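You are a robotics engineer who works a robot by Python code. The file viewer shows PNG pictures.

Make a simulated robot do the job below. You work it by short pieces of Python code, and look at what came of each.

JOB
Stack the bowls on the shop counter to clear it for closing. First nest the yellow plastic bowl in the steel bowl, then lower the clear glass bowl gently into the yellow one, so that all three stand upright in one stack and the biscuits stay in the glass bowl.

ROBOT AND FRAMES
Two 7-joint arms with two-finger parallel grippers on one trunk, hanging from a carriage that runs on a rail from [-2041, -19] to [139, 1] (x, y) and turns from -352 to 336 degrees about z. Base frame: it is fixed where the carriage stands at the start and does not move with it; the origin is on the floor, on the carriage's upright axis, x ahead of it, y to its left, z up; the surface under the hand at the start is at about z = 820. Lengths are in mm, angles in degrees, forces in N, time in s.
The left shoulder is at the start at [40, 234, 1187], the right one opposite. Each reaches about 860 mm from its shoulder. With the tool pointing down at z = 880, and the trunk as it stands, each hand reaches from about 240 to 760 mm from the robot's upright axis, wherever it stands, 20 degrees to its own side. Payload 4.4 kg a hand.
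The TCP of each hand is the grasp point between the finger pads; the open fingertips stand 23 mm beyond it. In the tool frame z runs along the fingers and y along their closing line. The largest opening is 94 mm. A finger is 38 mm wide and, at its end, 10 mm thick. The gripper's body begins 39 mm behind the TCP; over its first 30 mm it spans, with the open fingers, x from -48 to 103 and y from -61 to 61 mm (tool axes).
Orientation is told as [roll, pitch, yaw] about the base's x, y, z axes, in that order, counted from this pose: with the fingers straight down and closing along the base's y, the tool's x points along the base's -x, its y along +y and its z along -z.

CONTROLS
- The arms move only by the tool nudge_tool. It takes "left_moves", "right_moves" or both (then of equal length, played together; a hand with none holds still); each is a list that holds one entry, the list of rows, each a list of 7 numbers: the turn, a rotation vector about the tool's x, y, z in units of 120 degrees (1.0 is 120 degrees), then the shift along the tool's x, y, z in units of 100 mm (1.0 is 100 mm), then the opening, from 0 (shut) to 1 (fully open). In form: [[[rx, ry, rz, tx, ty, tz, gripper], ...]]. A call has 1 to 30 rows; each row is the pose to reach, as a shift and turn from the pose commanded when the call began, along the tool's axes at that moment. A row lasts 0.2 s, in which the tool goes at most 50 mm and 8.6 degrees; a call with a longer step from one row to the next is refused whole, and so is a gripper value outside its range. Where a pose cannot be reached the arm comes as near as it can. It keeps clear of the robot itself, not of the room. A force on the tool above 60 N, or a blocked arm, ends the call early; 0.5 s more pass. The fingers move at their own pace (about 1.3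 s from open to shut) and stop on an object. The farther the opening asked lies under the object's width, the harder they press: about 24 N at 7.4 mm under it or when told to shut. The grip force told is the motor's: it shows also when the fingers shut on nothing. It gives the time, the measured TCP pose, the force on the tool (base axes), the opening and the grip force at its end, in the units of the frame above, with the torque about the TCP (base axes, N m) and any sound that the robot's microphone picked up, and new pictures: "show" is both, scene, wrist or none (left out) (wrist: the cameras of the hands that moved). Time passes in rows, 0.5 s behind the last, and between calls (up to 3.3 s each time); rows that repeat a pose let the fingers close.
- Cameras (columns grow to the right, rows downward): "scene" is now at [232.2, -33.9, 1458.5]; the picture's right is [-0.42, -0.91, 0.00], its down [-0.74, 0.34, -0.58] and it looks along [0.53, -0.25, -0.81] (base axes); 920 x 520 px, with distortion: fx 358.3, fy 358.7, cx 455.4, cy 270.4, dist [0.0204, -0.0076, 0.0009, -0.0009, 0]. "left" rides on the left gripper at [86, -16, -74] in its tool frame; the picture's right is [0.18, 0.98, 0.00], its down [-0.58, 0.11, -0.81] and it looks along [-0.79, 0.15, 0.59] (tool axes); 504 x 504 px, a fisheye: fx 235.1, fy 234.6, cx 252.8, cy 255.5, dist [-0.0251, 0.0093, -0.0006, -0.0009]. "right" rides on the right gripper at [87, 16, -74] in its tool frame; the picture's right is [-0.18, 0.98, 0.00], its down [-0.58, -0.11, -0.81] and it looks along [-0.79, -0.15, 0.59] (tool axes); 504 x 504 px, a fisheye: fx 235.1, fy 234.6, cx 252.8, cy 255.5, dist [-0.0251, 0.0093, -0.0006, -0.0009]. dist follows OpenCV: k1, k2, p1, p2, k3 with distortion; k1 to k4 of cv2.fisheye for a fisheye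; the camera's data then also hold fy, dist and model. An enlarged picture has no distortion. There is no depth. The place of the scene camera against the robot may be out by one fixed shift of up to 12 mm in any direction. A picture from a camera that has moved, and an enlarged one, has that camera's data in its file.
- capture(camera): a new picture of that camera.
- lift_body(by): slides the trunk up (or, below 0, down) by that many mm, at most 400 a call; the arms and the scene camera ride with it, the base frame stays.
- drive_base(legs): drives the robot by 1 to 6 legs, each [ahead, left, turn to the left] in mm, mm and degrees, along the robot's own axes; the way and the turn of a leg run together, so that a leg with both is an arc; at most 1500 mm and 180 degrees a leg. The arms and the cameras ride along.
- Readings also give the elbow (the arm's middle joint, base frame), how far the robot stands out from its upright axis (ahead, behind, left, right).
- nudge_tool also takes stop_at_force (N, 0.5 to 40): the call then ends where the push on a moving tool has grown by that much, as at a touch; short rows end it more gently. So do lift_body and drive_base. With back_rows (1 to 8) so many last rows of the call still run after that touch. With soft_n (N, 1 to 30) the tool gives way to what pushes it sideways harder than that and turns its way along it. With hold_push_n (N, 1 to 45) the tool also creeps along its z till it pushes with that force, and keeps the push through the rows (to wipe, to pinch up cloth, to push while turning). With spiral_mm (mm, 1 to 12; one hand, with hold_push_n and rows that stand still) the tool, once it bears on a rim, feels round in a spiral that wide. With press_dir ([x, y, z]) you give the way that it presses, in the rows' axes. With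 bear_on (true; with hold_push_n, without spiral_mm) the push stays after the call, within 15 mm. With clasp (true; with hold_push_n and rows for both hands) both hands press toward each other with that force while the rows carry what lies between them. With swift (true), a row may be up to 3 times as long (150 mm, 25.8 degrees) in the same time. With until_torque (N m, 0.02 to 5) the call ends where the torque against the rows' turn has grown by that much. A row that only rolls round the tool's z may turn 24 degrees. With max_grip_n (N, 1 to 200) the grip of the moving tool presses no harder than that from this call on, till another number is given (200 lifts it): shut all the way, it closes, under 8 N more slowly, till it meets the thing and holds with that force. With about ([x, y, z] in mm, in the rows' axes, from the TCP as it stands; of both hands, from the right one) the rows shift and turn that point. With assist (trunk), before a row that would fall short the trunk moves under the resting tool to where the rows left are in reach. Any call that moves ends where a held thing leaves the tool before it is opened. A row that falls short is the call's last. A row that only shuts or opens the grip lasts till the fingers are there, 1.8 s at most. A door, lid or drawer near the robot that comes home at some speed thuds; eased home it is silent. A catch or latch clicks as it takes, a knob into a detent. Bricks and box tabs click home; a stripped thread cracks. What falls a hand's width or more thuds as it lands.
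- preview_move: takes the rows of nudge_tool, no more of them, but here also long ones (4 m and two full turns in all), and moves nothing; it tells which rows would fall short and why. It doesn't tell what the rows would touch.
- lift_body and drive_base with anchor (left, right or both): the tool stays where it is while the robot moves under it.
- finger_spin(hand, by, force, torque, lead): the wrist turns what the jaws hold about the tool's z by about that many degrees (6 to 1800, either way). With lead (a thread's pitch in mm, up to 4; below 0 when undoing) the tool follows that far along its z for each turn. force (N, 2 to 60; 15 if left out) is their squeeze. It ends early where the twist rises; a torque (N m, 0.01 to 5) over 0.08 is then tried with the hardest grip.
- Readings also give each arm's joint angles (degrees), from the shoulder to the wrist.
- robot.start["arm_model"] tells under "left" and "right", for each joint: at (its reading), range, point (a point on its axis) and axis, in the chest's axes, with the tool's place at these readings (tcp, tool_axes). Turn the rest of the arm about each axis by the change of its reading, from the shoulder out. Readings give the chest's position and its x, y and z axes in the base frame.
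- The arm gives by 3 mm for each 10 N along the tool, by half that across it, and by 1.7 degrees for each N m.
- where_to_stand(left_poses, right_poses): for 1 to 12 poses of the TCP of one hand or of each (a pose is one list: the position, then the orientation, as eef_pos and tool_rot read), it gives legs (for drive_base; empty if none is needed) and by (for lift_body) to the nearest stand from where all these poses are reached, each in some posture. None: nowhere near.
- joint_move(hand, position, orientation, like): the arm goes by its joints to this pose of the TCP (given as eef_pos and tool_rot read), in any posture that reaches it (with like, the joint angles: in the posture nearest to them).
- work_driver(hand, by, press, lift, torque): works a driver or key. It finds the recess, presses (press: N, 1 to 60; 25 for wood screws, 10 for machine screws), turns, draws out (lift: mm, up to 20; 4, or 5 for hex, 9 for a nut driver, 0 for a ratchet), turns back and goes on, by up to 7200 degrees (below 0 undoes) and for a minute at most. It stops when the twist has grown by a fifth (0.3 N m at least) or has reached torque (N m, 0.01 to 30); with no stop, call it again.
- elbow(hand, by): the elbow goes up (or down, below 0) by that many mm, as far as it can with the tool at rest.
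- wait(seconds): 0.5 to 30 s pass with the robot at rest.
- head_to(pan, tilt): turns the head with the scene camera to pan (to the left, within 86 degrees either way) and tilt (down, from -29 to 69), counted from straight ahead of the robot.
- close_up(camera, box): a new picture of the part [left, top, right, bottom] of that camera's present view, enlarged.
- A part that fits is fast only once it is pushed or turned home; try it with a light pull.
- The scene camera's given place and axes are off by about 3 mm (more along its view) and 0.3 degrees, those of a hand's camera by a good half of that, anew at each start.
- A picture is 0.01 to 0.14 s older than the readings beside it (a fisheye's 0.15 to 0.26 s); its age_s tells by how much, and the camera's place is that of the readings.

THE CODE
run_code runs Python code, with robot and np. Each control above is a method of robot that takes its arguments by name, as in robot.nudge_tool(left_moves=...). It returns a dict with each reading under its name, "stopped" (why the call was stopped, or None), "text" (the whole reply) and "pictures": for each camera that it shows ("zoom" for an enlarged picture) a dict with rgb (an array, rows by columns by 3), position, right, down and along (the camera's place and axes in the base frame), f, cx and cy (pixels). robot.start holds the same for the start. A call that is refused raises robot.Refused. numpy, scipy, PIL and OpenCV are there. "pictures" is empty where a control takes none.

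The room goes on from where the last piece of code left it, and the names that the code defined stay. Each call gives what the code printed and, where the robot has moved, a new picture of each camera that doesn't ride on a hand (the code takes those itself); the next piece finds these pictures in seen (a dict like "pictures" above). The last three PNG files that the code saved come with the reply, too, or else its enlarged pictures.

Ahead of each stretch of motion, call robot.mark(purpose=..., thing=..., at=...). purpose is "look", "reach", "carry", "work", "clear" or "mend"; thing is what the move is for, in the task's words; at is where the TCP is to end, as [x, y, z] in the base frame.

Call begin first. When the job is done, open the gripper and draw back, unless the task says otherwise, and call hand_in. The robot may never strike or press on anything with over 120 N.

Request:
begin()

```text
The code runs in /workdir/runs/start0.
time_s: 0.0
left_eef_pos: [520.5, 15.5, 1139.5]
left_tool_rot: [0.0, 0.0, -0.1]
left_ft_force: [-0.6, 0.3, 0.1]
left_moment: [0.0, -0.02, -0.03]
left_grip_width: 94.1
left_grasp_force: 0.1
left_joint angles: [84.7, 13.1, -63.5, 90.0, 84.2, -115.2, 74.3]
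left_elbow: [411.8, 290.6, 1166.7]
right_eef_pos: [463.6, -368.3, 1145.9]
right_tool_rot: [-0.1, 0.1, -0.1]
right_ft_force: [-0.1, -1.0, 0.4]
right_moment: [0.02, 0.01, 0.01]
right_grip_width: 93.9
right_grasp_force: 0.1
right_joint angles: [79.2, 62.7, -55.5, 108.7, 93.4, -115.2, 45.2]
right_elbow: [234.6, -554.6, 1166.0]
trunk travel left (down, up): [-324.0, 446.0]
robot x, y, heading: [2.4, 2.4, 0.3]
stands out: [569.0, 94.0, 368.0, 636.0]
chest position: [-0.5, -0.5, 1187.1]
chest axes: [[1.0, 0.0, 0.0], [0.0, 1.0, 0.0], [0.0, 0.0, 1.0]]
head pan, tilt: [-25.1, 54.4]
at 0 s; pictures: scene
```

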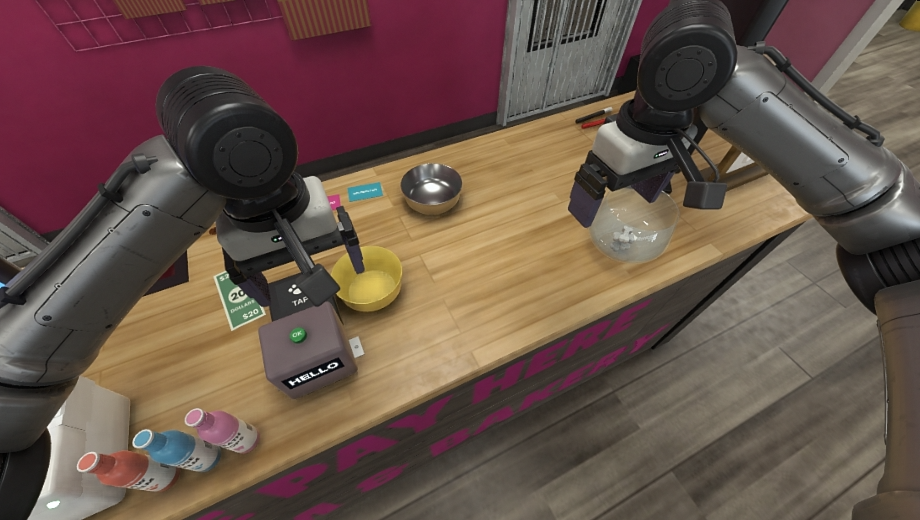

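```python
from PIL import Image
import cv2
print(robot.start.keys())
sc=robot.start['pictures']['scene']
print({k:v for k,v in sc.items() if k!='rgb'})
print(robot.start['arm_model'])
Z={}
for n,b in dict(y=[315,225,425,335],s=[385,143,480,238],g=[575,165,695,285]).items():
    r=robot.close_up(camera='scene',box=b)
    Z[n]=r['pictures']['zoom']
    print({k:v for k,v in Z[n].items() if k!='rgb'},Z[n]['rgb'].shape)
    Image.fromarray(Z[n]['rgb']).save(f'z_{n}.png')
```

```text
dict_keys(['stopped', 'text', 'time_s', 'left_eef_pos', 'left_tool_rot', 'left_ft_force', 'left_moment', 'left_grip_width', 'left_grasp_force', 'left_joint angles', 'left_elbow', 'right_eef_pos', 'right_tool_rot', 'right_ft_force', 'right_moment', 'right_grip_width', 'right_grasp_force', 'right_joint angles', 'right_elbow', 'trunk travel left (down, up)', 'robot x, y, heading', 'stands out', 'chest position', 'chest axes', 'head pan, tilt', 'pictures', 'arm_model'])
{'position': array([ 232.2,  -33.9, 1458.5]), 'right': array([-0.4242, -0.9056,  0.    ]), 'down': array([-0.7363,  0.3449, -0.5821]), 'along': array([ 0.5272, -0.2469, -0.8131]), 'f': 358.3, 'cx': 455.4, 'cy': 270.4, 'fy': 358.7, 'dist': array([ 0.0204, -0.0076,  0.0009, -0.0009,  0.    ]), 'model': 'radial', 'age_s': 0.048}
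{'left': {'at': [84.66, 13.14, -63.5, 89.97, 84.24, -115.17, 74.32], 'range': [[-66.0, 170.0], [-23.0, 147.0], [-147.0, 147.0], [2.0, 144.0], [-164.0, 164.0], [-115.0, 115.0], [-172.0, 172.0]], 'point': [[40.0, 161.4, 0.0], [40.0, 234.4, 0.0], [148.9, 259.9, -10.2], [410.7, 292.3, -20.6], [466.5, 208.6, 20.8], [520.7, 15.7, 114.9], [520.7, 15.7, 59.9]], 'axis': [[0.0, -1.0, 0.0], [0.0931, 0.0, 0.9957], [-0.9696, -0.2274, 0.0907], [0.0177, -0.4345, -0.9005], [-0.2446, 0.8714, -0.4252], [-0.9628, -0.2703, 0.0], [0.0, 0.0, 1.0]], 'slides': [False, False, False, False, False, False, False], 'tcp': [520.7, 15.7, -47.1], 'tool_axes': [[-1.0, -0.0001, 0.0], [-0.0001, 1.0, 0.0], [0.0, 0.0, -1.0]]}, 'right': {'at': [79.25, 62.71, -55.51, 108.74, 93.35, -115.17, 45.25], 'range': [[-66.0, 170.0], [-23.0, 147.0], [-147.0, 147.0], [2.0, 144.0], [-164.0, 164.0], [-115.0, 115.0], [-172.0, 172.0]], 'point': [[40.0, -161.4, 0.0], [40.0, -234.3, 0.0], [90.6, -334.2, -9.6], [234.5, -555.3, -18.9], [322.5, -510.8, 27.0], [463.4, -368.4, 121.1], [463.4, -368.5, 66.1]], 'axis': [[0.0, -1.0, 0.0], [-0.1865, 0.0, -0.9824], [0.4505, -0.8887, -0.0855], [-0.3406, -0.2596, 0.9037], [0.6368, 0.6434, 0.4249], [0.7105, -0.7037, 0.0009], [0.0003, -0.0009, -1.0]], 'slides': [False, False, False, False, False, False, False], 'tcp': [463.5, -368.6, -40.9], 'tool_axes': [[-1.0, -0.0005, -0.0003], [-0.0005, 1.0, -0.0009], [0.0003, -0.0009, -1.0]]}}
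{'position': array([ 232.2,  -33.9, 1458.5]), 'right': array([-0.4242, -0.9056,  0.    ]), 'down': array([-0.7363,  0.3449, -0.5821]), 'along': array([ 0.5272, -0.2469, -0.8131]), 'f': 1689.2, 'cx': 861.0, 'cy': 213.7, 'age_s': 0.048} (518, 920, 3)
{'position': array([ 232.2,  -33.9, 1458.5]), 'right': array([-0.4242, -0.9056,  0.    ]), 'down': array([-0.7363,  0.3449, -0.5821]), 'along': array([ 0.5272, -0.2469, -0.8131]), 'f': 1957.9, 'cx': 584.7, 'cy': 694.3, 'age_s': 0.048} (518, 920, 3)
{'position': array([ 232.2,  -33.9, 1458.5]), 'right': array([-0.4242, -0.9056,  0.    ]), 'down': array([-0.7363,  0.3449, -0.5821]), 'along': array([ 0.5272, -0.2469, -0.8131]), 'f': 1551.6, 'cx': -314.2, 'cy': 454.7, 'age_s': 0.048} (518, 920, 3)
at 0 s; pictures: z_y.png, z_s.png, z_g.png
```

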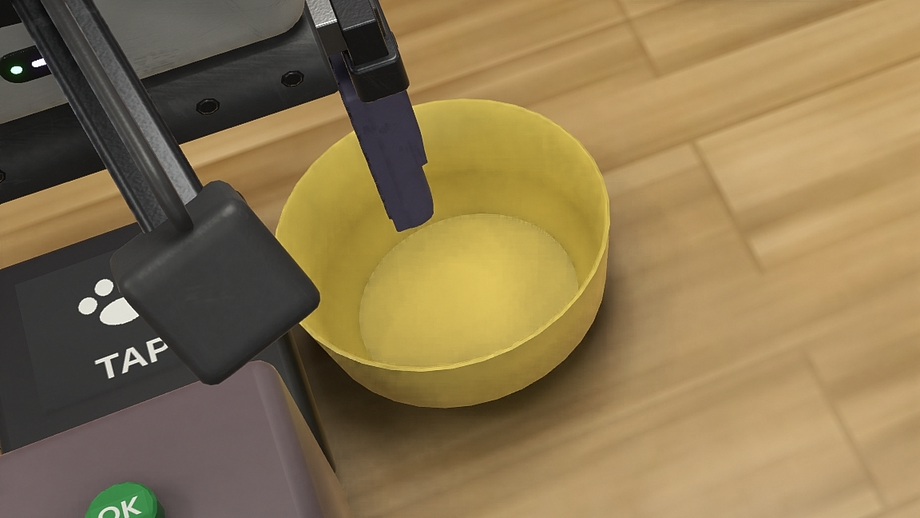

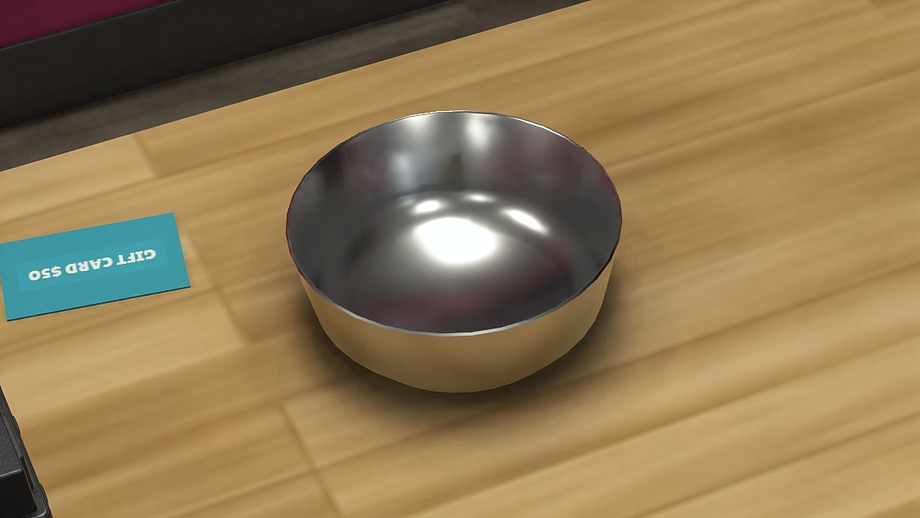

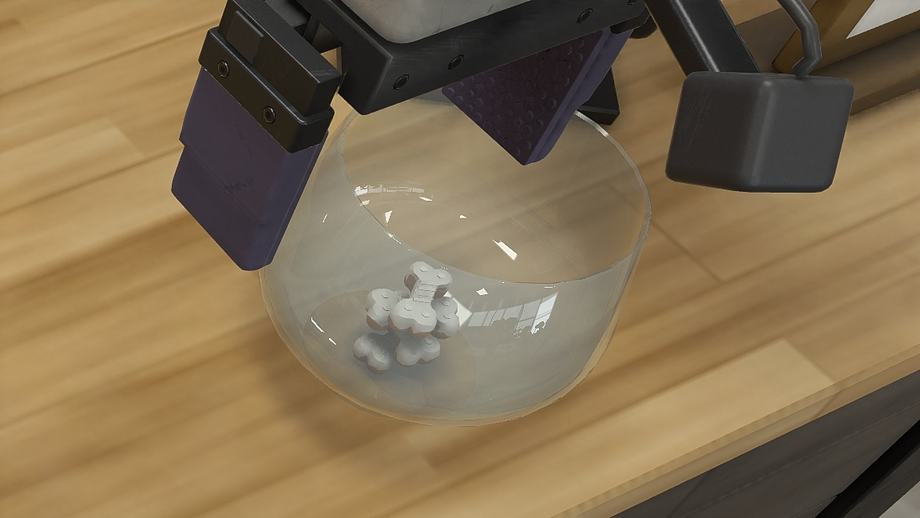

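```python
W={}
for c in ['left','right']:
    r=robot.capture(camera=c)
    W[c]=r['pictures'][c]
    print({k:v for k,v in W[c].items() if k!='rgb'})
    Image.fromarray(W[c]['rgb']).resize((1008,1008),Image.LANCZOS).save(f'w_{c}.png')
```

```text
{'position': array([ 434.5,    1.4, 1214.4]), 'right': array([-1.835e-01,  9.830e-01,  5.000e-04]), 'down': array([0.5817, 0.1081, 0.8062]), 'along': array([ 0.7924,  0.1482, -0.5917]), 'f': 235.1, 'cx': 252.8, 'cy': 255.5, 'fy': 234.6, 'dist': array([-0.0251,  0.0093, -0.0006, -0.0009]), 'model': 'fisheye', 'age_s': 0.22}
{'position': array([ 378.1, -351.9, 1220.4]), 'right': array([ 1.848e-01,  9.828e-01, -8.000e-04]), 'down': array([ 0.5804, -0.1085,  0.8071]), 'along': array([ 0.7931, -0.1496, -0.5904]), 'f': 235.1, 'cx': 252.8, 'cy': 255.5, 'fy': 234.6, 'dist': array([-0.0251,  0.0093, -0.0006, -0.0009]), 'model': 'fisheye', 'age_s': 0.237}
at 0 s; pictures: w_left.png, w_right.png
```

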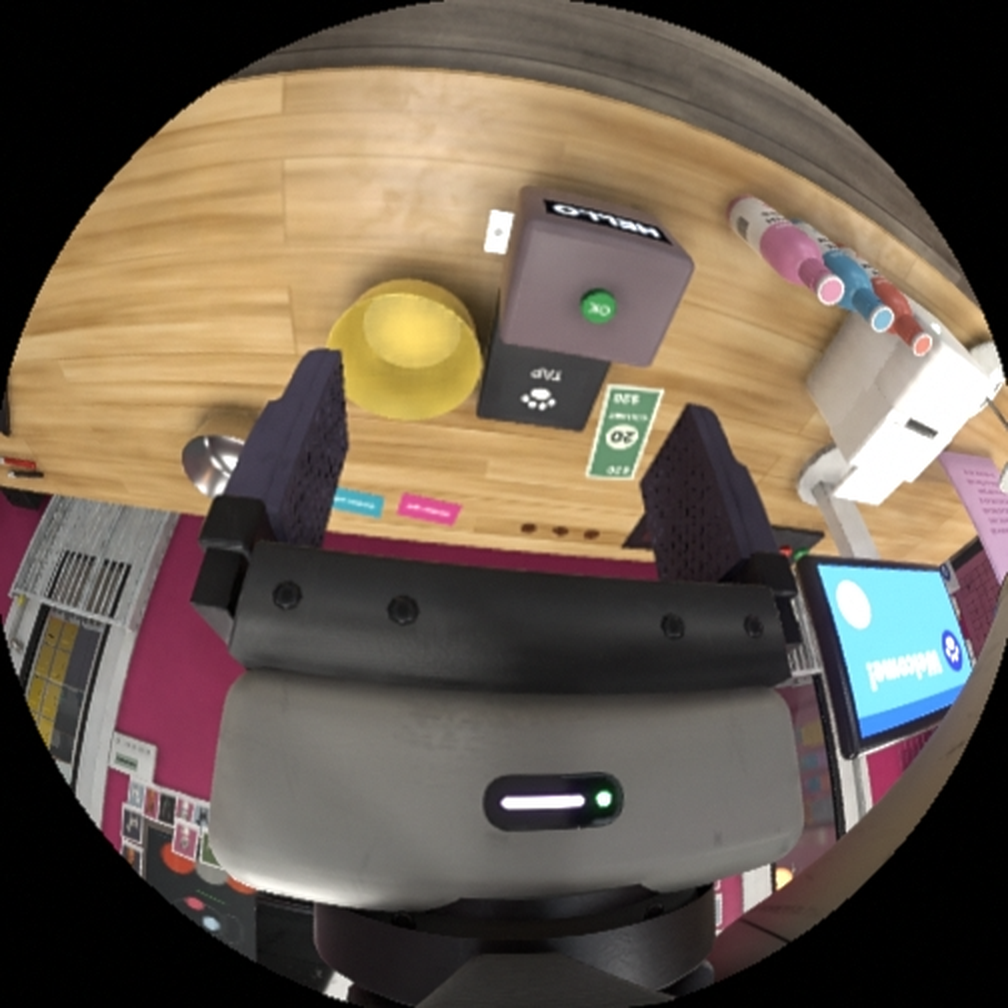

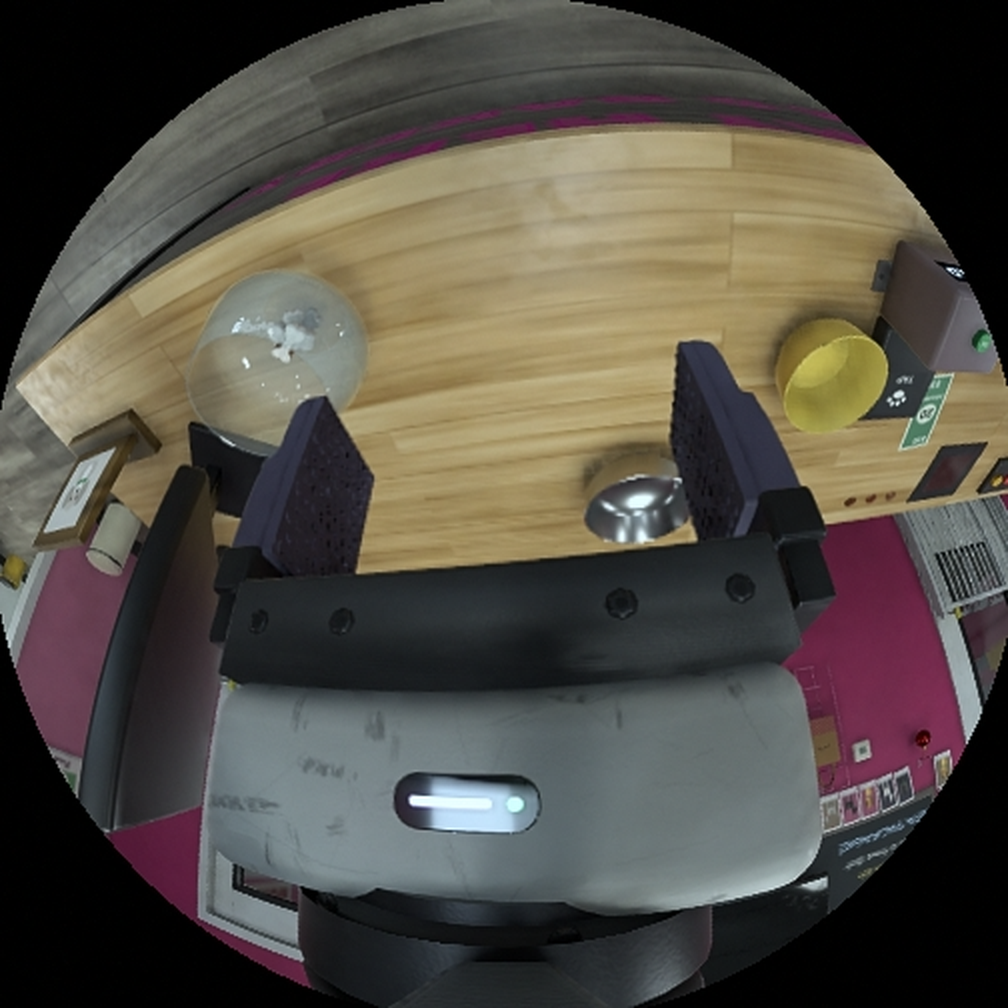

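```python
for n,c,b in [('yl','left',[150,125,255,225]),('gr','right',[80,120,200,240]),('sr','right',[275,205,365,290])]:
    r=robot.close_up(camera=c,box=b)
    Z[n]=r['pictures']['zoom']
    print({k:v for k,v in Z[n].items() if k!='rgb'},Z[n]['rgb'].shape)
    Image.fromarray(Z[n]['rgb']).resize((1008,1008),Image.LANCZOS).save(f'z_{n}.png')
```

```text
{'position': array([ 434.5,    1.4, 1214.4]), 'right': array([-1.835e-01,  9.830e-01,  5.000e-04]), 'down': array([0.5817, 0.1081, 0.8062]), 'along': array([ 0.7924,  0.1482, -0.5917]), 'f': 913.2, 'cx': 492.0, 'cy': 623.4, 'age_s': 0.22} (504, 504, 3)
{'position': array([ 378.1, -351.9, 1220.4]), 'right': array([ 1.848e-01,  9.828e-01, -8.000e-04]), 'down': array([ 0.5804, -0.1085,  0.8071]), 'along': array([ 0.7931, -0.1496, -0.5904]), 'f': 578.8, 'cx': 636.5, 'cy': 521.3, 'age_s': 0.237} (504, 504, 3)
{'position': array([ 378.1, -351.9, 1220.4]), 'right': array([ 1.848e-01,  9.828e-01, -8.000e-04]), 'down': array([ 0.5804, -0.1085,  0.8071]), 'along': array([ 0.7931, -0.1496, -0.5904]), 'f': 1156.8, 'cx': -109.9, 'cy': 296.5, 'age_s': 0.237} (504, 504, 3)
at 0 s; pictures: z_yl.png, z_gr.png, z_sr.png
```

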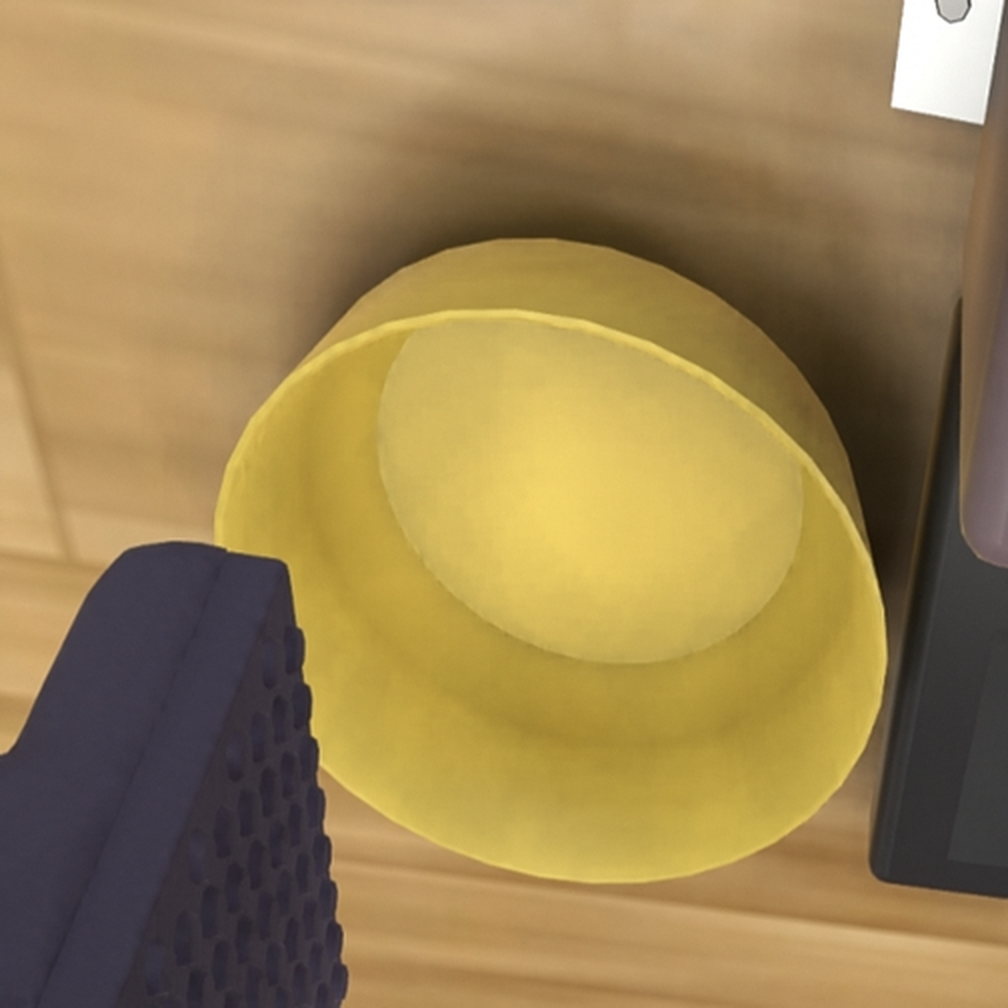

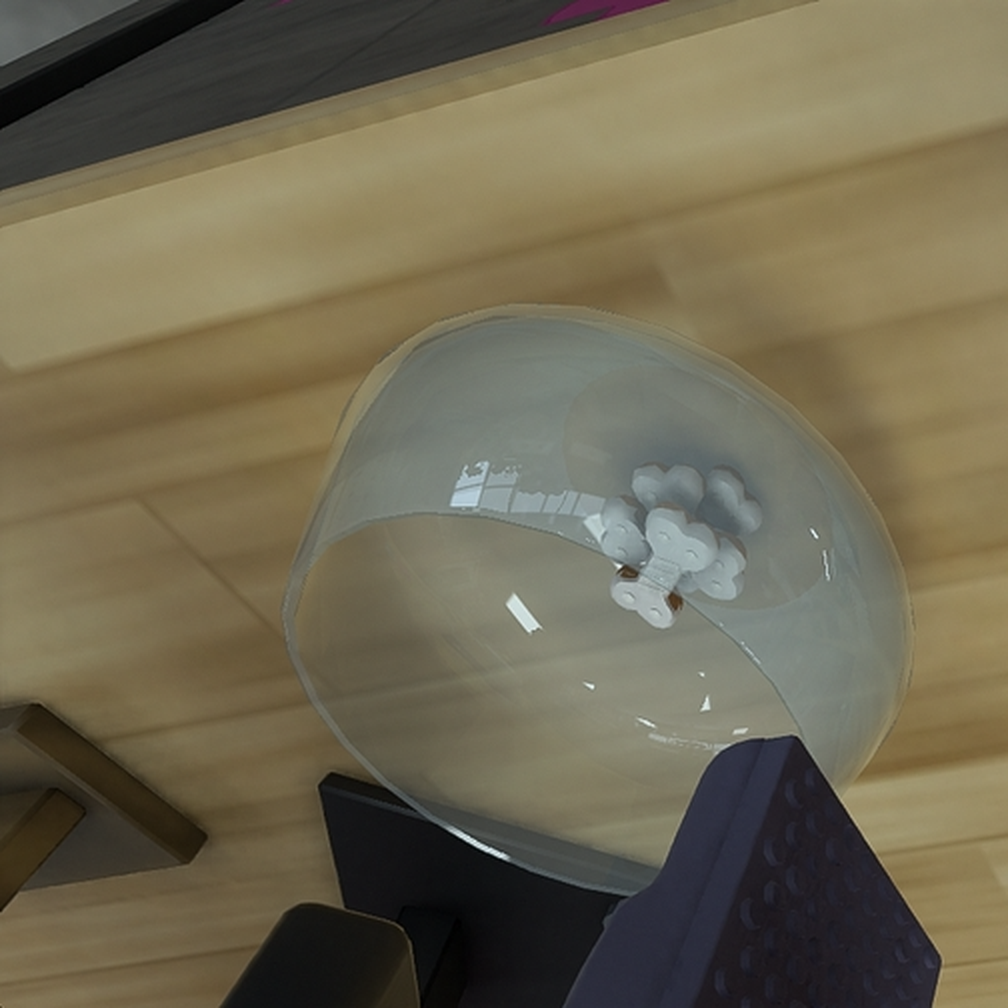

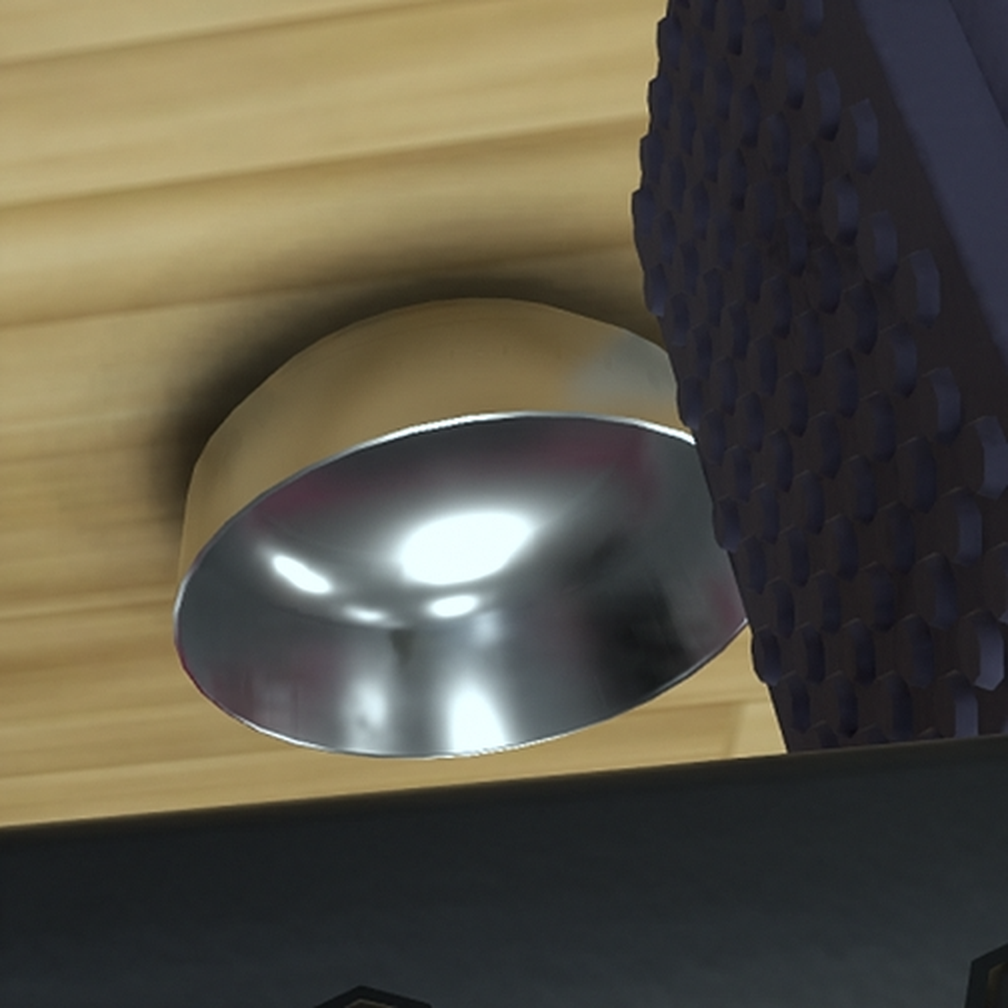

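```python
from scipy.optimize import least_squares
from scipy.spatial.transform import Rotation as Rot
def ray(c,u,v):
    fy=c.get('fy',c['f'])
    if 'dist' in c:
        K=np.array([[c['f'],0,c['cx']],[0,fy,c['cy']],[0,0,1.]])
        p=np.array([[[u,v]]],float)
        if c['model']=='fisheye': x,y=cv2.fisheye.undistortPoints(p,K,np.array(c['dist'],float)).ravel()
        else: x,y=cv2.undistortPoints(p,K,np.array(c['dist'],float)).ravel()
    else:
        x=(u-c['cx'])/c['f']; y=(v-c['cy'])/fy
    d=x*c['right']+y*c['down']+c['along']
    return np.array(c['position'],float), d/np.linalg.norm(d)
def onz(c,u,v,z):
    o,d=ray(c,u,v); return o+d*(z-o[2])/d[2]
def proj(c,P):
    P=np.atleast_2d(P)-c['position']
    X=np.stack([P@c['right'],P@c['down'],P@c['along']],1)
    fy=c.get('fy',c['f'])
    K=np.array([[c['f'],0,c['cx']],[0,fy,c['cy']],[0,0,1.]])
    if 'dist' in c:
        if c['model']=='fisheye': return cv2.fisheye.projectPoints(X[None].copy(),np.zeros(3),np.zeros(3),K,np.array(c['dist'],float))[0].reshape(-1,2)
        return cv2.projectPoints(X.copy(),np.zeros(3),np.zeros(3),K,np.array(c['dist'],float))[0].reshape(-1,2)
    return np.stack([c['f']*X[:,0]/X[:,2]+c['cx'],fy*X[:,1]/X[:,2]+c['cy']],1)
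def tri(obs):
    A=np.zeros((3,3));b=np.zeros(3);R=[]
    for c,u,v in obs:
        o,d=ray(c,u,v);M=np.eye(3)-np.outer(d,d);A+=M;b+=M@o;R.append((o,M))
    p=np.linalg.solve(A,b)
    return p,[round(float(np.linalg.norm(M@(p-o))),1) for o,M in R]
def fitc(views,x0):
    def res(p):
        return np.array([np.linalg.norm(onz(c,u,v,p[2])[:2]-p[:2])-p[3] for c,pts in views for u,v in pts])
    s=least_squares(res,x0); return s.x.round(1),np.sqrt(np.mean(s.fun**2)).round(2)
def fitz(c,pts,z):
    P=np.array([onz(c,u,v,z)[:2] for u,v in pts])
    s=least_squares(lambda p:np.linalg.norm(P-p[:2],axis=1)-p[2],[*P.mean(0),60]); return s.x.round(1),np.sqrt(np.mean(s.fun**2)).round(2)
h=lambda L:[((u+.5)/2-.5,(v+.5)/2-.5) for u,v in L]
ys=[(470,99),(520,107),(560,127),(595,165),(610,210),(603,255),(575,302),(520,347),(470,364),(420,371),(370,366),(330,351),(303,326),(277,230),(295,185),(330,148),(420,104)]
yl=h([(215,525),(228,465),(260,410),(320,352),(400,318),(480,309),(560,316),(640,338),(720,380),(800,447),(850,515),(880,595),(886,660),(872,735),(830,802),(760,853),(680,878),(600,883),(500,868),(400,826),(330,772)])
ss=[(286,228),(296,190),(330,150),(390,120),(455,110),(520,118),(580,146),(612,180),(622,220),(612,260),(580,296),(520,325),(455,336),(390,329),(330,301),(297,266)]
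sr=h([(174,615),(190,565),(240,508),(320,460),(420,423),(520,411),(600,415),(680,432),(740,632),(680,680),(600,722),(500,752),(420,758),(330,752),(250,728),(190,680)])
gs=[(342,150),(345,175),(360,205),(400,240),(450,267),(500,280),(550,283),(600,273),(635,250),(651,215),(645,180),(620,143),(580,112),(352,120)]
gr=h([(287,620),(298,570),(330,538),(380,517),(440,511),(500,518),(580,543),(720,628),(770,680),(800,730),(620,893),(560,880),(480,850),(400,800),(330,730),(298,675)])
print('Y',fitc([(Z['y'],ys),(Z['yl'],yl)],[600,-70,880,65]))
print('S',fitc([(Z['s'],ss),(Z['sr'],sr)],[800,-300,880,70]))
print('G',fitc([(Z['g'],gs),(Z['gr'],gr)],[480,-550,920,70]))
for z in [870,880,890,900]:
    print(z,fitz(Z['y'],ys,z),fitz(Z['yl'],yl,z),fitz(Z['s'],ss,z),fitz(Z['sr'],sr,z))
for n,c,b in [('yr','right',[380,150,455,225]),('sl','left',[80,205,135,260]),('mr','right',[0,200,150,430])]:
    r=robot.close_up(camera=c,box=b)
    Z[n]=r['pictures']['zoom']
    print({k:v for k,v in Z[n].items() if k!='rgb'},Z[n]['rgb'].shape)
    Image.fromarray(Z[n]['rgb']).resize((1008,1008),Image.LANCZOS).save(f'z_{n}.png')
```

```text
Y (array([700. , -47.5, 853.2,  74.1]), np.float64(3.01))
S (array([ 866.4, -268. ,  881.4,   73.6]), np.float64(2.07))
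G (array([ 553. , -596.2,  948.5,   68.3]), np.float64(2.55))
870 (array([682.7, -48.2,  70.7]), np.float64(0.35)) (array([691. , -45.1,  71.7]), np.float64(0.27)) (array([ 876.2, -271.3,   75.1]), np.float64(0.3)) (array([ 885.1, -267.3,   75.6]), np.float64(0.45))
880 (array([675. , -48. ,  69.5]), np.float64(0.35)) (array([683.6, -43.8,  69.6]), np.float64(0.26)) (array([ 865.3, -267.2,   73.8]), np.float64(0.29)) (array([ 870.6, -269.7,   73.5]), np.float64(0.43))
890 (array([667.4, -47.7,  68.3]), np.float64(0.34)) (array([676.1, -42.4,  67.5]), np.float64(0.26)) (array([ 854.3, -263.2,   72.5]), np.float64(0.29)) (array([ 856.2, -272.1,   71.3]), np.float64(0.42))
900 (array([659.7, -47.5,  67.1]), np.float64(0.33)) (array([668.7, -41.1,  65.4]), np.float64(0.25)) (array([ 843.4, -259.2,   71.3]), np.float64(0.28)) (array([ 841.7, -274.5,   69.1]), np.float64(0.41))
{'position': array([ 378.1, -351.9, 1220.4]), 'right': array([ 1.848e-01,  9.828e-01, -8.000e-04]), 'down': array([ 0.5804, -0.1085,  0.8071]), 'along': array([ 0.7931, -0.1496, -0.5904]), 'f': 688.0, 'cx': -419.9, 'cy': 543.8, 'age_s': 0.237} (504, 504, 3)
{'position': array([ 434.5,    1.4, 1214.4]), 'right': array([-1.835e-01,  9.830e-01,  5.000e-04]), 'down': array([0.5817, 0.1081, 0.8062]), 'along': array([ 0.7924,  0.1482, -0.5917]), 'f': 1296.2, 'cx': 1218.5, 'cy': 414.6, 'age_s': 0.22} (504, 504, 3)
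{'position': array([ 378.1, -351.9, 1220.4]), 'right': array([ 1.848e-01,  9.828e-01, -8.000e-04]), 'down': array([ 0.5804, -0.1085,  0.8071]), 'along': array([ 0.7931, -0.1496, -0.5904]), 'f': 117.5, 'cx': 251.8, 'cy': 251.8, 'age_s': 0.237} (504, 504, 3)
at 0 s; pictures: z_yr.png, z_sl.png, z_mr.png
```

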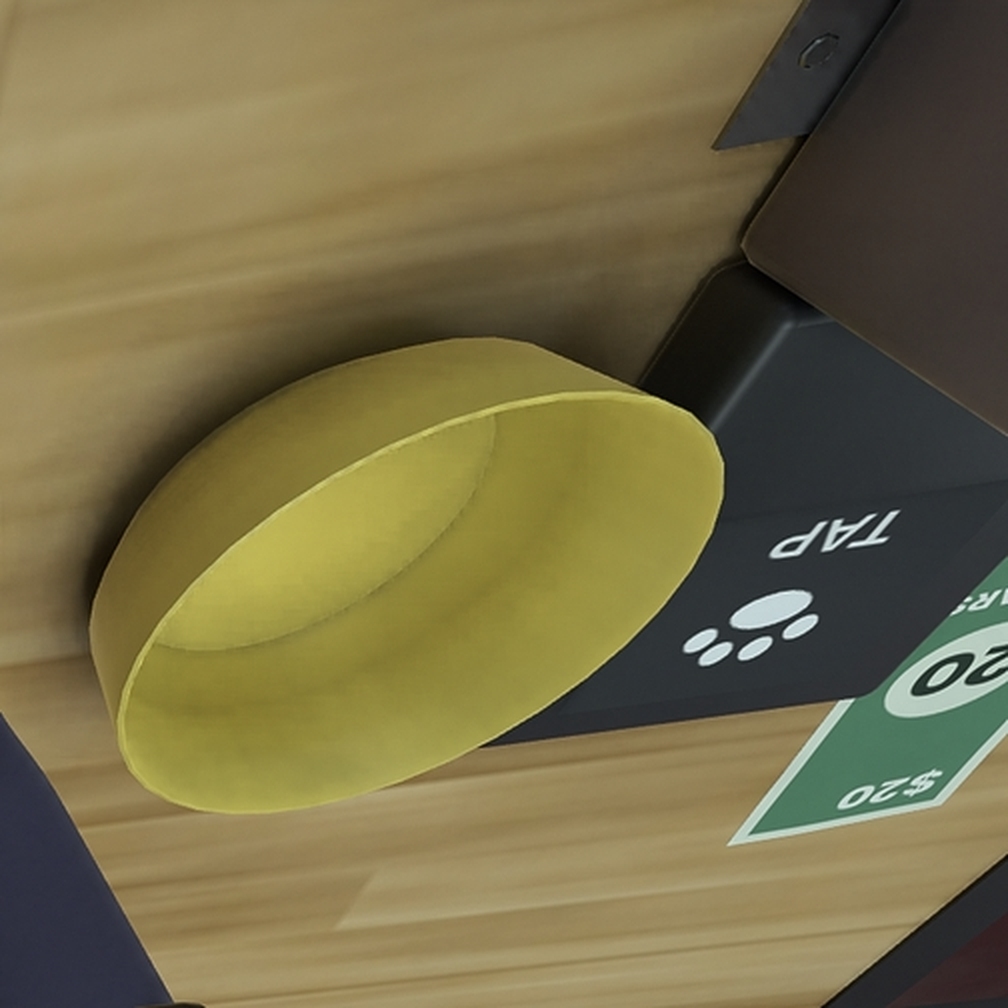

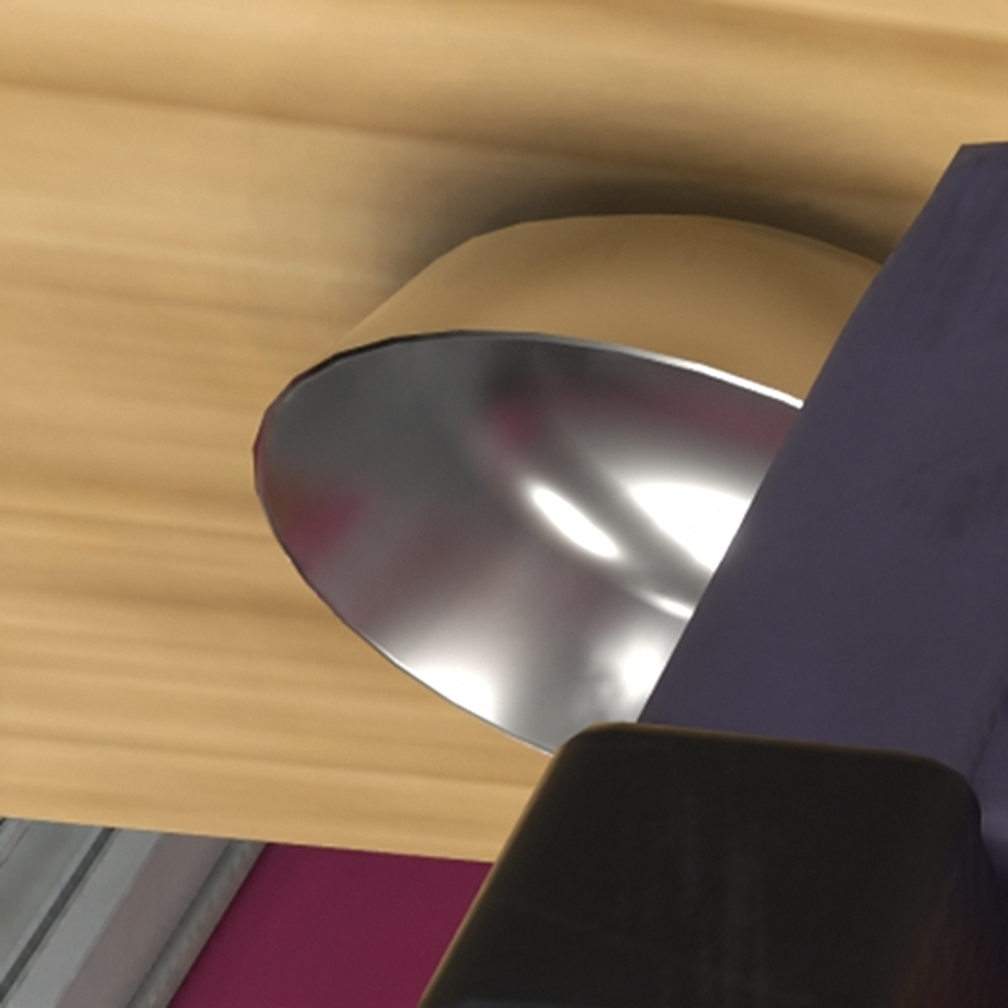

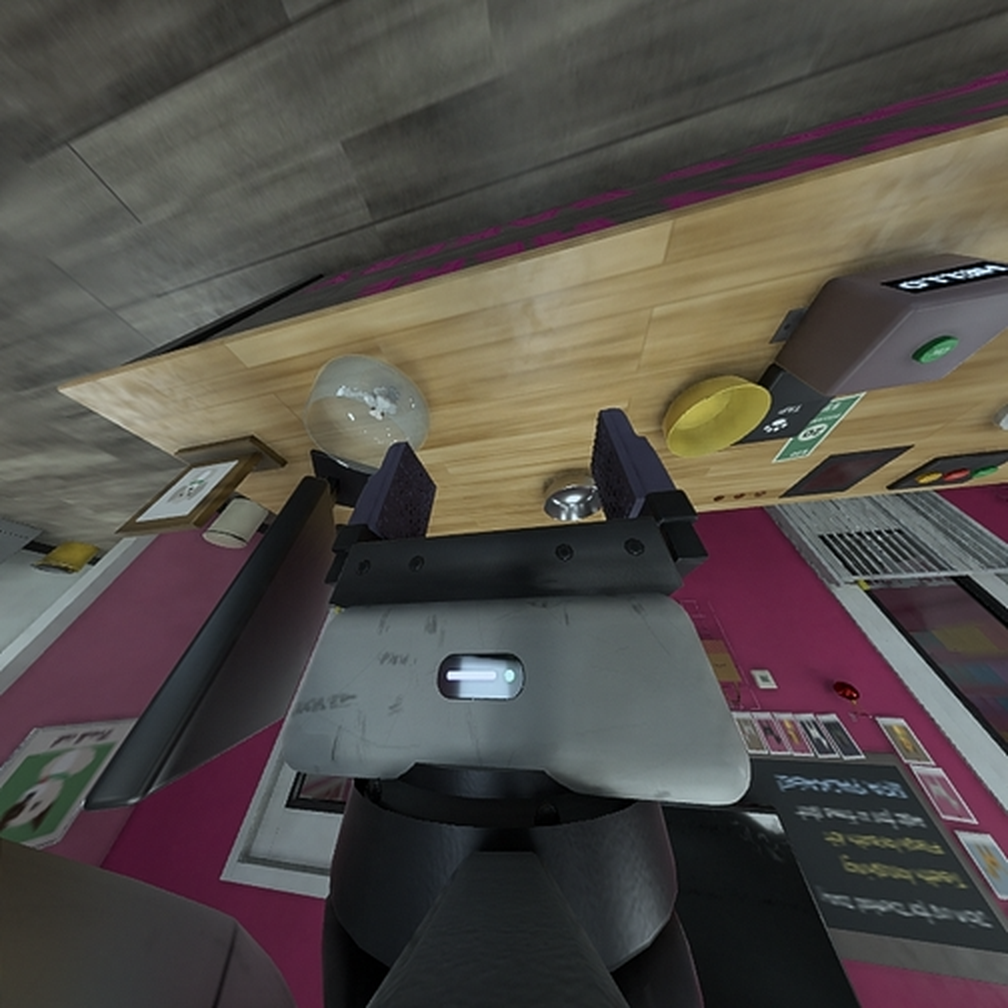

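```python
yr=h([(117,725),(130,675),(160,622),(220,560),(300,497),(400,440),(500,405),(590,391),(650,396),(700,420),(723,460),(718,520),(685,585),(620,657),(540,712),(460,756),(360,795),(260,813),(180,806),(135,775)])
sl=h([(252,460),(265,410),(295,378),(350,349),(430,332),(520,332),(620,346),(720,372),(790,399),(265,520),(310,590),(380,655),(460,708),(540,749)])
print('Y',fitc([(Z['yr'],yr),(Z['yl'],yl)],[680,-50,880,65]))
print('S',fitc([(Z['sl'],sl),(Z['sr'],sr)],[860,-270,880,70]))
print('plate',tri([(Z['yl'],*h([(891,106)])[0]),(Z['yr'],*h([(714,149)])[0])]))
print('bill',tri([(W['left'],*h([(586,477)])[0]),(Z['yr'],*h([(727,845)])[0])]))
def sh(c,d): 
    c=dict(c); c['position']=c['position']+d; return c
def res(p):
    d=p[12:15]; out=[]
    for i,views in enumerate([[(sh(Z['y'],d),ys),(Z['yl'],yl),(Z['yr'],yr)],[(sh(Z['s'],d),ss),(Z['sl'],sl),(Z['sr'],sr)],[(sh(Z['g'],d),gs),(Z['gr'],gr)]]):
        q=p[4*i:4*i+4]
        out+=[np.linalg.norm(onz(c,u,v,q[2])[:2]-q[:2])-q[3] for c,pts in views for u,v in pts]
    return np.array(out+list(d*0.1))
s=least_squares(res,[680,-50,880,70,860,-270,880,73,553,-596,940,68,0,0,0]); print(s.x.round(1),np.sqrt(np.mean(s.fun**2)))
DS=s.x[12:15]; Yc=s.x[0:4]; Sc=s.x[4:8]; Gc=s.x[8:12]
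# yellow inner floor
yfl=h([(410,335),(385,385),(379,440),(392,505),(430,570),(500,630),(570,657),(640,663),(720,645),(775,600),(800,535),(802,480)])
yfr=h([(495,420),(488,470),(450,525),(390,580),(320,622),(250,647),(200,651),(165,645)])
yfs=[(361,340),(360,305),(375,268),(440,219),(480,213),(520,219),(555,240),(574,270)]
print('Yfloor',fitc([(Z['yl'],yfl),(Z['yr'],yfr),(sh(Z['y'],DS),yfs)],[680,-50,825,50]))
gfr=h([(566,440),(580,395),(620,372),(570,480),(760,609),(810,598)])
gfs=[(305,325),(320,298),(355,288),(450,345),(472,385)]
print('Gfloor',fitc([(Z['gr'],gfr),(sh(Z['g'],DS),gfs)],[553,-596,825,45]))
```

```text
Y (array([685.4, -44.1, 877.1,  70.4]), np.float64(0.56))
S (array([ 884. , -267.8,  871.1,   75.1]), np.float64(0.57))
plate (array([592.27684169,  12.46668523, 818.04271779]), [0.7, 0.7])
bill (array([871.44262489, 189.59325281, 818.06037258]), [0.4, 0.4])
[ 685.3  -44.1  877.1   70.3  883.9 -267.7  871.1   75.2  558.  -597.3
  946.    69.     6.5    4.     2.1] 0.5214941174156221
Yfloor (array([685.6, -44. , 818.7,  49. ]), np.float64(0.39))
Gfloor (array([ 565.6, -604.6,  798.9,   46.9]), np.float64(2.54))
at 0 s; pictures: none, as the robot has not moved
```

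```python
def prof(views,cen,zs):
    for z in zs:
        print(z,[round(min(np.linalg.norm(onz(c,u,v,z)[:2]-cen[:2]) for u,v in pts),1) for c,pts in views])
gsil_r=h([(284,610),(296,560),(318,500),(340,420),(362,380),(390,350),(440,320),(510,303),(590,309),(670,330),(740,368),(800,415),(850,470),(890,535),(910,595),(915,650),(905,700),(880,745),(850,785)])
gsil_s=[(260,275),(265,305),(283,342),(320,381),(370,410),(420,424),(470,426),(520,415),(570,390),(600,360),(615,325),(635,275),(648,240)]
print('glass');prof([(Z['gr'],gsil_r[:9]),(Z['gr'],gsil_r[8:]),(sh(Z['g'],DS),gsil_s[:5]),(sh(Z['g'],DS),gsil_s[4:])],Gc,range(815,950,5))
ysil_l=h([(300,365),(345,315),(380,282),(430,254),(490,239),(550,238),(610,250),(670,272),(730,308),(790,365),(830,420),(852,475),(870,550)])
ysil_r=h([(640,388),(580,364),(530,344),(480,337),(420,342),(340,363),(270,395),(200,445),(140,510),(102,575),(89,630),(97,675),(112,720)])
print('yellow');prof([(Z['yl'],ysil_l),(Z['yr'],ysil_r)],Yc,range(815,880,5))
ssil_r=h([(180,570),(186,510),(195,462),(230,412),(290,360),(360,320),(430,300),(490,297),(560,309),(630,330),(665,350)])
ssil_s=[(300,280),(312,310),(326,337),(360,366),(410,387),(460,392),(510,383),(560,357),(595,322),(606,290)]
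ssil_l=h([(340,340),(400,292),(450,250),(500,228),(570,216),(660,213),(740,220),(820,240),(875,260)])
print('steel');prof([(Z['sr'],ssil_r),(sh(Z['s'],DS),ssil_s),(Z['sl'],ssil_l)],Sc,range(815,875,5))
```

```text
glass
815 [np.float64(63.7), np.float64(55.2), np.float64(44.2), np.float64(44.2)]
820 [np.float64(65.3), np.float64(58.2), np.float64(48.9), np.float64(48.9)]
825 [np.float64(67.1), np.float64(61.3), np.float64(53.6), np.float64(53.6)]
830 [np.float64(68.9), np.float64(64.3), np.float64(58.2), np.float64(58.2)]
835 [np.float64(70.9), np.float64(67.3), np.float64(62.9), np.float64(62.9)]
840 [np.float64(72.9), np.float64(70.3), np.float64(67.6), np.float64(67.6)]
845 [np.float64(75.1), np.float64(73.3), np.float64(72.3), np.float64(72.1)]
850 [np.float64(77.3), np.float64(76.3), np.float64(76.7), np.float64(75.7)]
855 [np.float64(79.6), np.float64(79.4), np.float64(79.8), np.float64(78.2)]
860 [np.float64(82.0), np.float64(82.0), np.float64(81.7), np.float64(80.6)]
865 [np.float64(84.0), np.float64(84.2), np.float64(83.5), np.float64(83.0)]
870 [np.float64(85.0), np.float64(85.5), np.float64(85.5), np.float64(83.9)]
875 [np.float64(85.1), np.float64(85.6), np.float64(87.8), np.float64(84.8)]
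880 [np.float64(84.8), np.float64(84.9), np.float64(90.3), np.float64(84.6)]
885 [np.float64(83.8), np.float64(83.8), np.float64(93.1), np.float64(83.0)]
890 [np.float64(83.0), np.float64(83.0), np.float64(96.0), np.float64(81.9)]
895 [np.float64(82.4), np.float64(82.4), np.float64(99.2), np.float64(81.1)]
900 [np.float64(80.4), np.float64(80.9), np.float64(102.5), np.float64(80.7)]
905 [np.float64(78.7), np.float64(79.4), np.float64(105.9), np.float64(80.8)]
910 [np.float64(77.3), np.float64(78.3), np.float64(109.5), np.float64(79.4)]
915 [np.float64(76.1), np.float64(77.5), np.float64(113.2), np.float64(77.6)]
920 [np.float64(75.3), np.float64(77.0), np.float64(117.0), np.float64(76.2)]
925 [np.float64(74.9), np.float64(76.8), np.float64(120.9), np.float64(75.3)]
930 [np.float64(73.5), np.float64(77.0), np.float64(125.0), np.float64(74.9)]
935 [np.float64(72.1), np.float64(77.4), np.float64(129.0), np.float64(73.6)]
940 [np.float64(71.0), np.float64(78.2), np.float64(133.2), np.float64(72.1)]
945 [np.float64(69.7), np.float64(79.3), np.float64(137.5), np.float64(71.1)]
yellow
815 [np.float64(52.4), np.float64(48.9)]
820 [np.float64(54.9), np.float64(53.4)]
825 [np.float64(57.4), np.float64(57.5)]
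830 [np.float64(59.9), np.float64(61.3)]
835 [np.float64(62.0), np.float64(63.6)]
840 [np.float64(63.6), np.float64(64.8)]
845 [np.float64(64.8), np.float64(65.3)]
850 [np.float64(65.6), np.float64(66.2)]
855 [np.float64(66.2), np.float64(67.5)]
860 [np.float64(66.9), np.float64(67.8)]
865 [np.float64(67.8), np.float64(68.5)]
870 [np.float64(68.8), np.float64(69.8)]
875 [np.float64(69.9), np.float64(71.3)]
steel
815 [np.float64(53.4), np.float64(53.5), np.float64(53.1)]
820 [np.float64(58.0), np.float64(58.0), np.float64(57.6)]
825 [np.float64(62.8), np.float64(62.5), np.float64(62.1)]
830 [np.float64(66.4), np.float64(66.0), np.float64(65.7)]
835 [np.float64(67.9), np.float64(68.6), np.float64(68.0)]
840 [np.float64(69.0), np.float64(69.3), np.float64(68.5)]
845 [np.float64(70.6), np.float64(70.5), np.float64(69.4)]
850 [np.float64(71.1), np.float64(72.1), np.float64(71.0)]
855 [np.float64(71.5), np.float64(73.1), np.float64(71.8)]
860 [np.float64(72.6), np.float64(74.1), np.float64(72.5)]
865 [np.float64(74.3), np.float64(75.4), np.float64(74.0)]
870 [np.float64(76.5), np.float64(77.1), np.float64(76.1)]
at 0 s; pictures: none, as the robot has not moved
```

```python
np.set_printoptions(precision=1,suppress=True)
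SC=sh(sc,DS)
H=lambda u,v:h([(u,v)])[0]
print('front edge',onz(SC,476,367,818),onz(SC,800,220,818),onz(SC,200,500,818))
print('tablet foot',onz(W['left'],*H(825,480),820))
for p in [(800,560),(845,757),(985,570)]: print(' tablet ray',ray(W['left'],*H(*p))[1]*100)
print('OK button',tri([(SC,297,333),(W['left'],*H(599,308))]))
print('box corner',tri([(SC,331,303),(W['left'],*H(503,340))]))
print('pink cap',tri([(SC,194,417),(W['left'],*H(830,290))]))
print('monitor base',onz(Z['gr'],*H(330,773),818),onz(W['right'],*H(215,510),825))
for p in [(310,480),(90,800),(130,805),(290,720)]: print(' monitor ray',ray(Z['mr'],*H(*p))[1]*100)
R0=np.diag([-1.,1,-1])
def Rof(rpy): return Rot.from_euler('xyz',rpy,degrees=True).as_matrix()@R0
def rpy(R): return Rot.from_matrix(R@R0.T).as_euler('xyz',degrees=True)
def rimR(phi,lean):
    # phi: direction of the rim point from the centre; tool y points inward; lean>0: wrist leans outward
    e=np.array([np.cos(np.radians(phi)),np.sin(np.radians(phi)),0]);a=np.radians(lean)
    z=-(np.sin(a)*e+np.cos(a)*np.array([0,0,1.])); y=-(np.cos(a)*e-np.sin(a)*np.array([0,0,1.]))
    return np.stack([np.cross(y,z),y,z],1),e
def rimpose(C,phi,lean,depth,inset):
    R,e=rimR(phi,lean)
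    rim=np.array(C[:3])+e*(C[3]-inset)
    return rim+R[:,2]*(depth-23),R
pY,RY=rimpose(Yc,-120,9.5,12,2.3)
pYS,_=rimpose([Sc[0],Sc[1],885,Yc[3]],-120,9.5,12,2.3)
pG,RG=rimpose(Gc,-120,-14,42,2.5)
pGS,_=rimpose([Sc[0],Sc[1],984,Gc[3]],-120,-14,42,2.5)
poses=[[*map(float,p),*map(float,rpy(R))] for p,R in [(pY,RY),(pYS,RY),(pG,RG),(pGS,RG),(pGS+[0,0,50],RG)]]
print(np.array(poses))
r=robot.where_to_stand(right_poses=poses);print(r['text'])
r=robot.close_up(camera='scene',box=[570,0,830,200]);Z['ms']=r['pictures']['zoom']
```

```text
front edge [ 440.8 -166.6  818. ] [  437.2 -1046.8   818. ] [435.2 300.1 818. ]
tablet foot [791.9 568.5 820. ]
 tablet ray [ 58.5  70.8 -39.6]
 tablet ray [64.2 76.7  0.7]
 tablet ray [ 30.1  93.  -21.2]
OK button (array([566.3,  87.3, 947.9]), [1.4, 1.4])
box corner (array([646.2,  37. , 879.8]), [1.4, 1.4])
pink cap (array([491.4, 227. , 964.8]), [0.9, 0.9])
monitor base [ 640.3 -830.5  818. ] [ 816.8 -923.7  825. ]
 monitor ray [ 44.7 -73.  -51.7]
 monitor ray [ 50.2 -84.6  17.9]
 monitor ray [ 54.6 -81.5  19.5]
 monitor ray [ 70.8 -70.    9.3]
[[ 650.4 -104.5  888.     9.5    0.   -30. ]
 [ 849.  -328.2  895.8    9.5    0.   -30. ]
 [ 522.5 -658.9  927.6  -14.     0.   -30. ]
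 [ 848.3 -329.3  965.6  -14.     0.   -30. ]
 [ 848.3 -329.3 1015.6  -14.     0.   -30. ]]
legs: [[135.8, 1.2, 0.0], [0.0, 0.0, 60.0]]
by: 0.0
at 0 s; pictures: scene, 014_zoom.png
```

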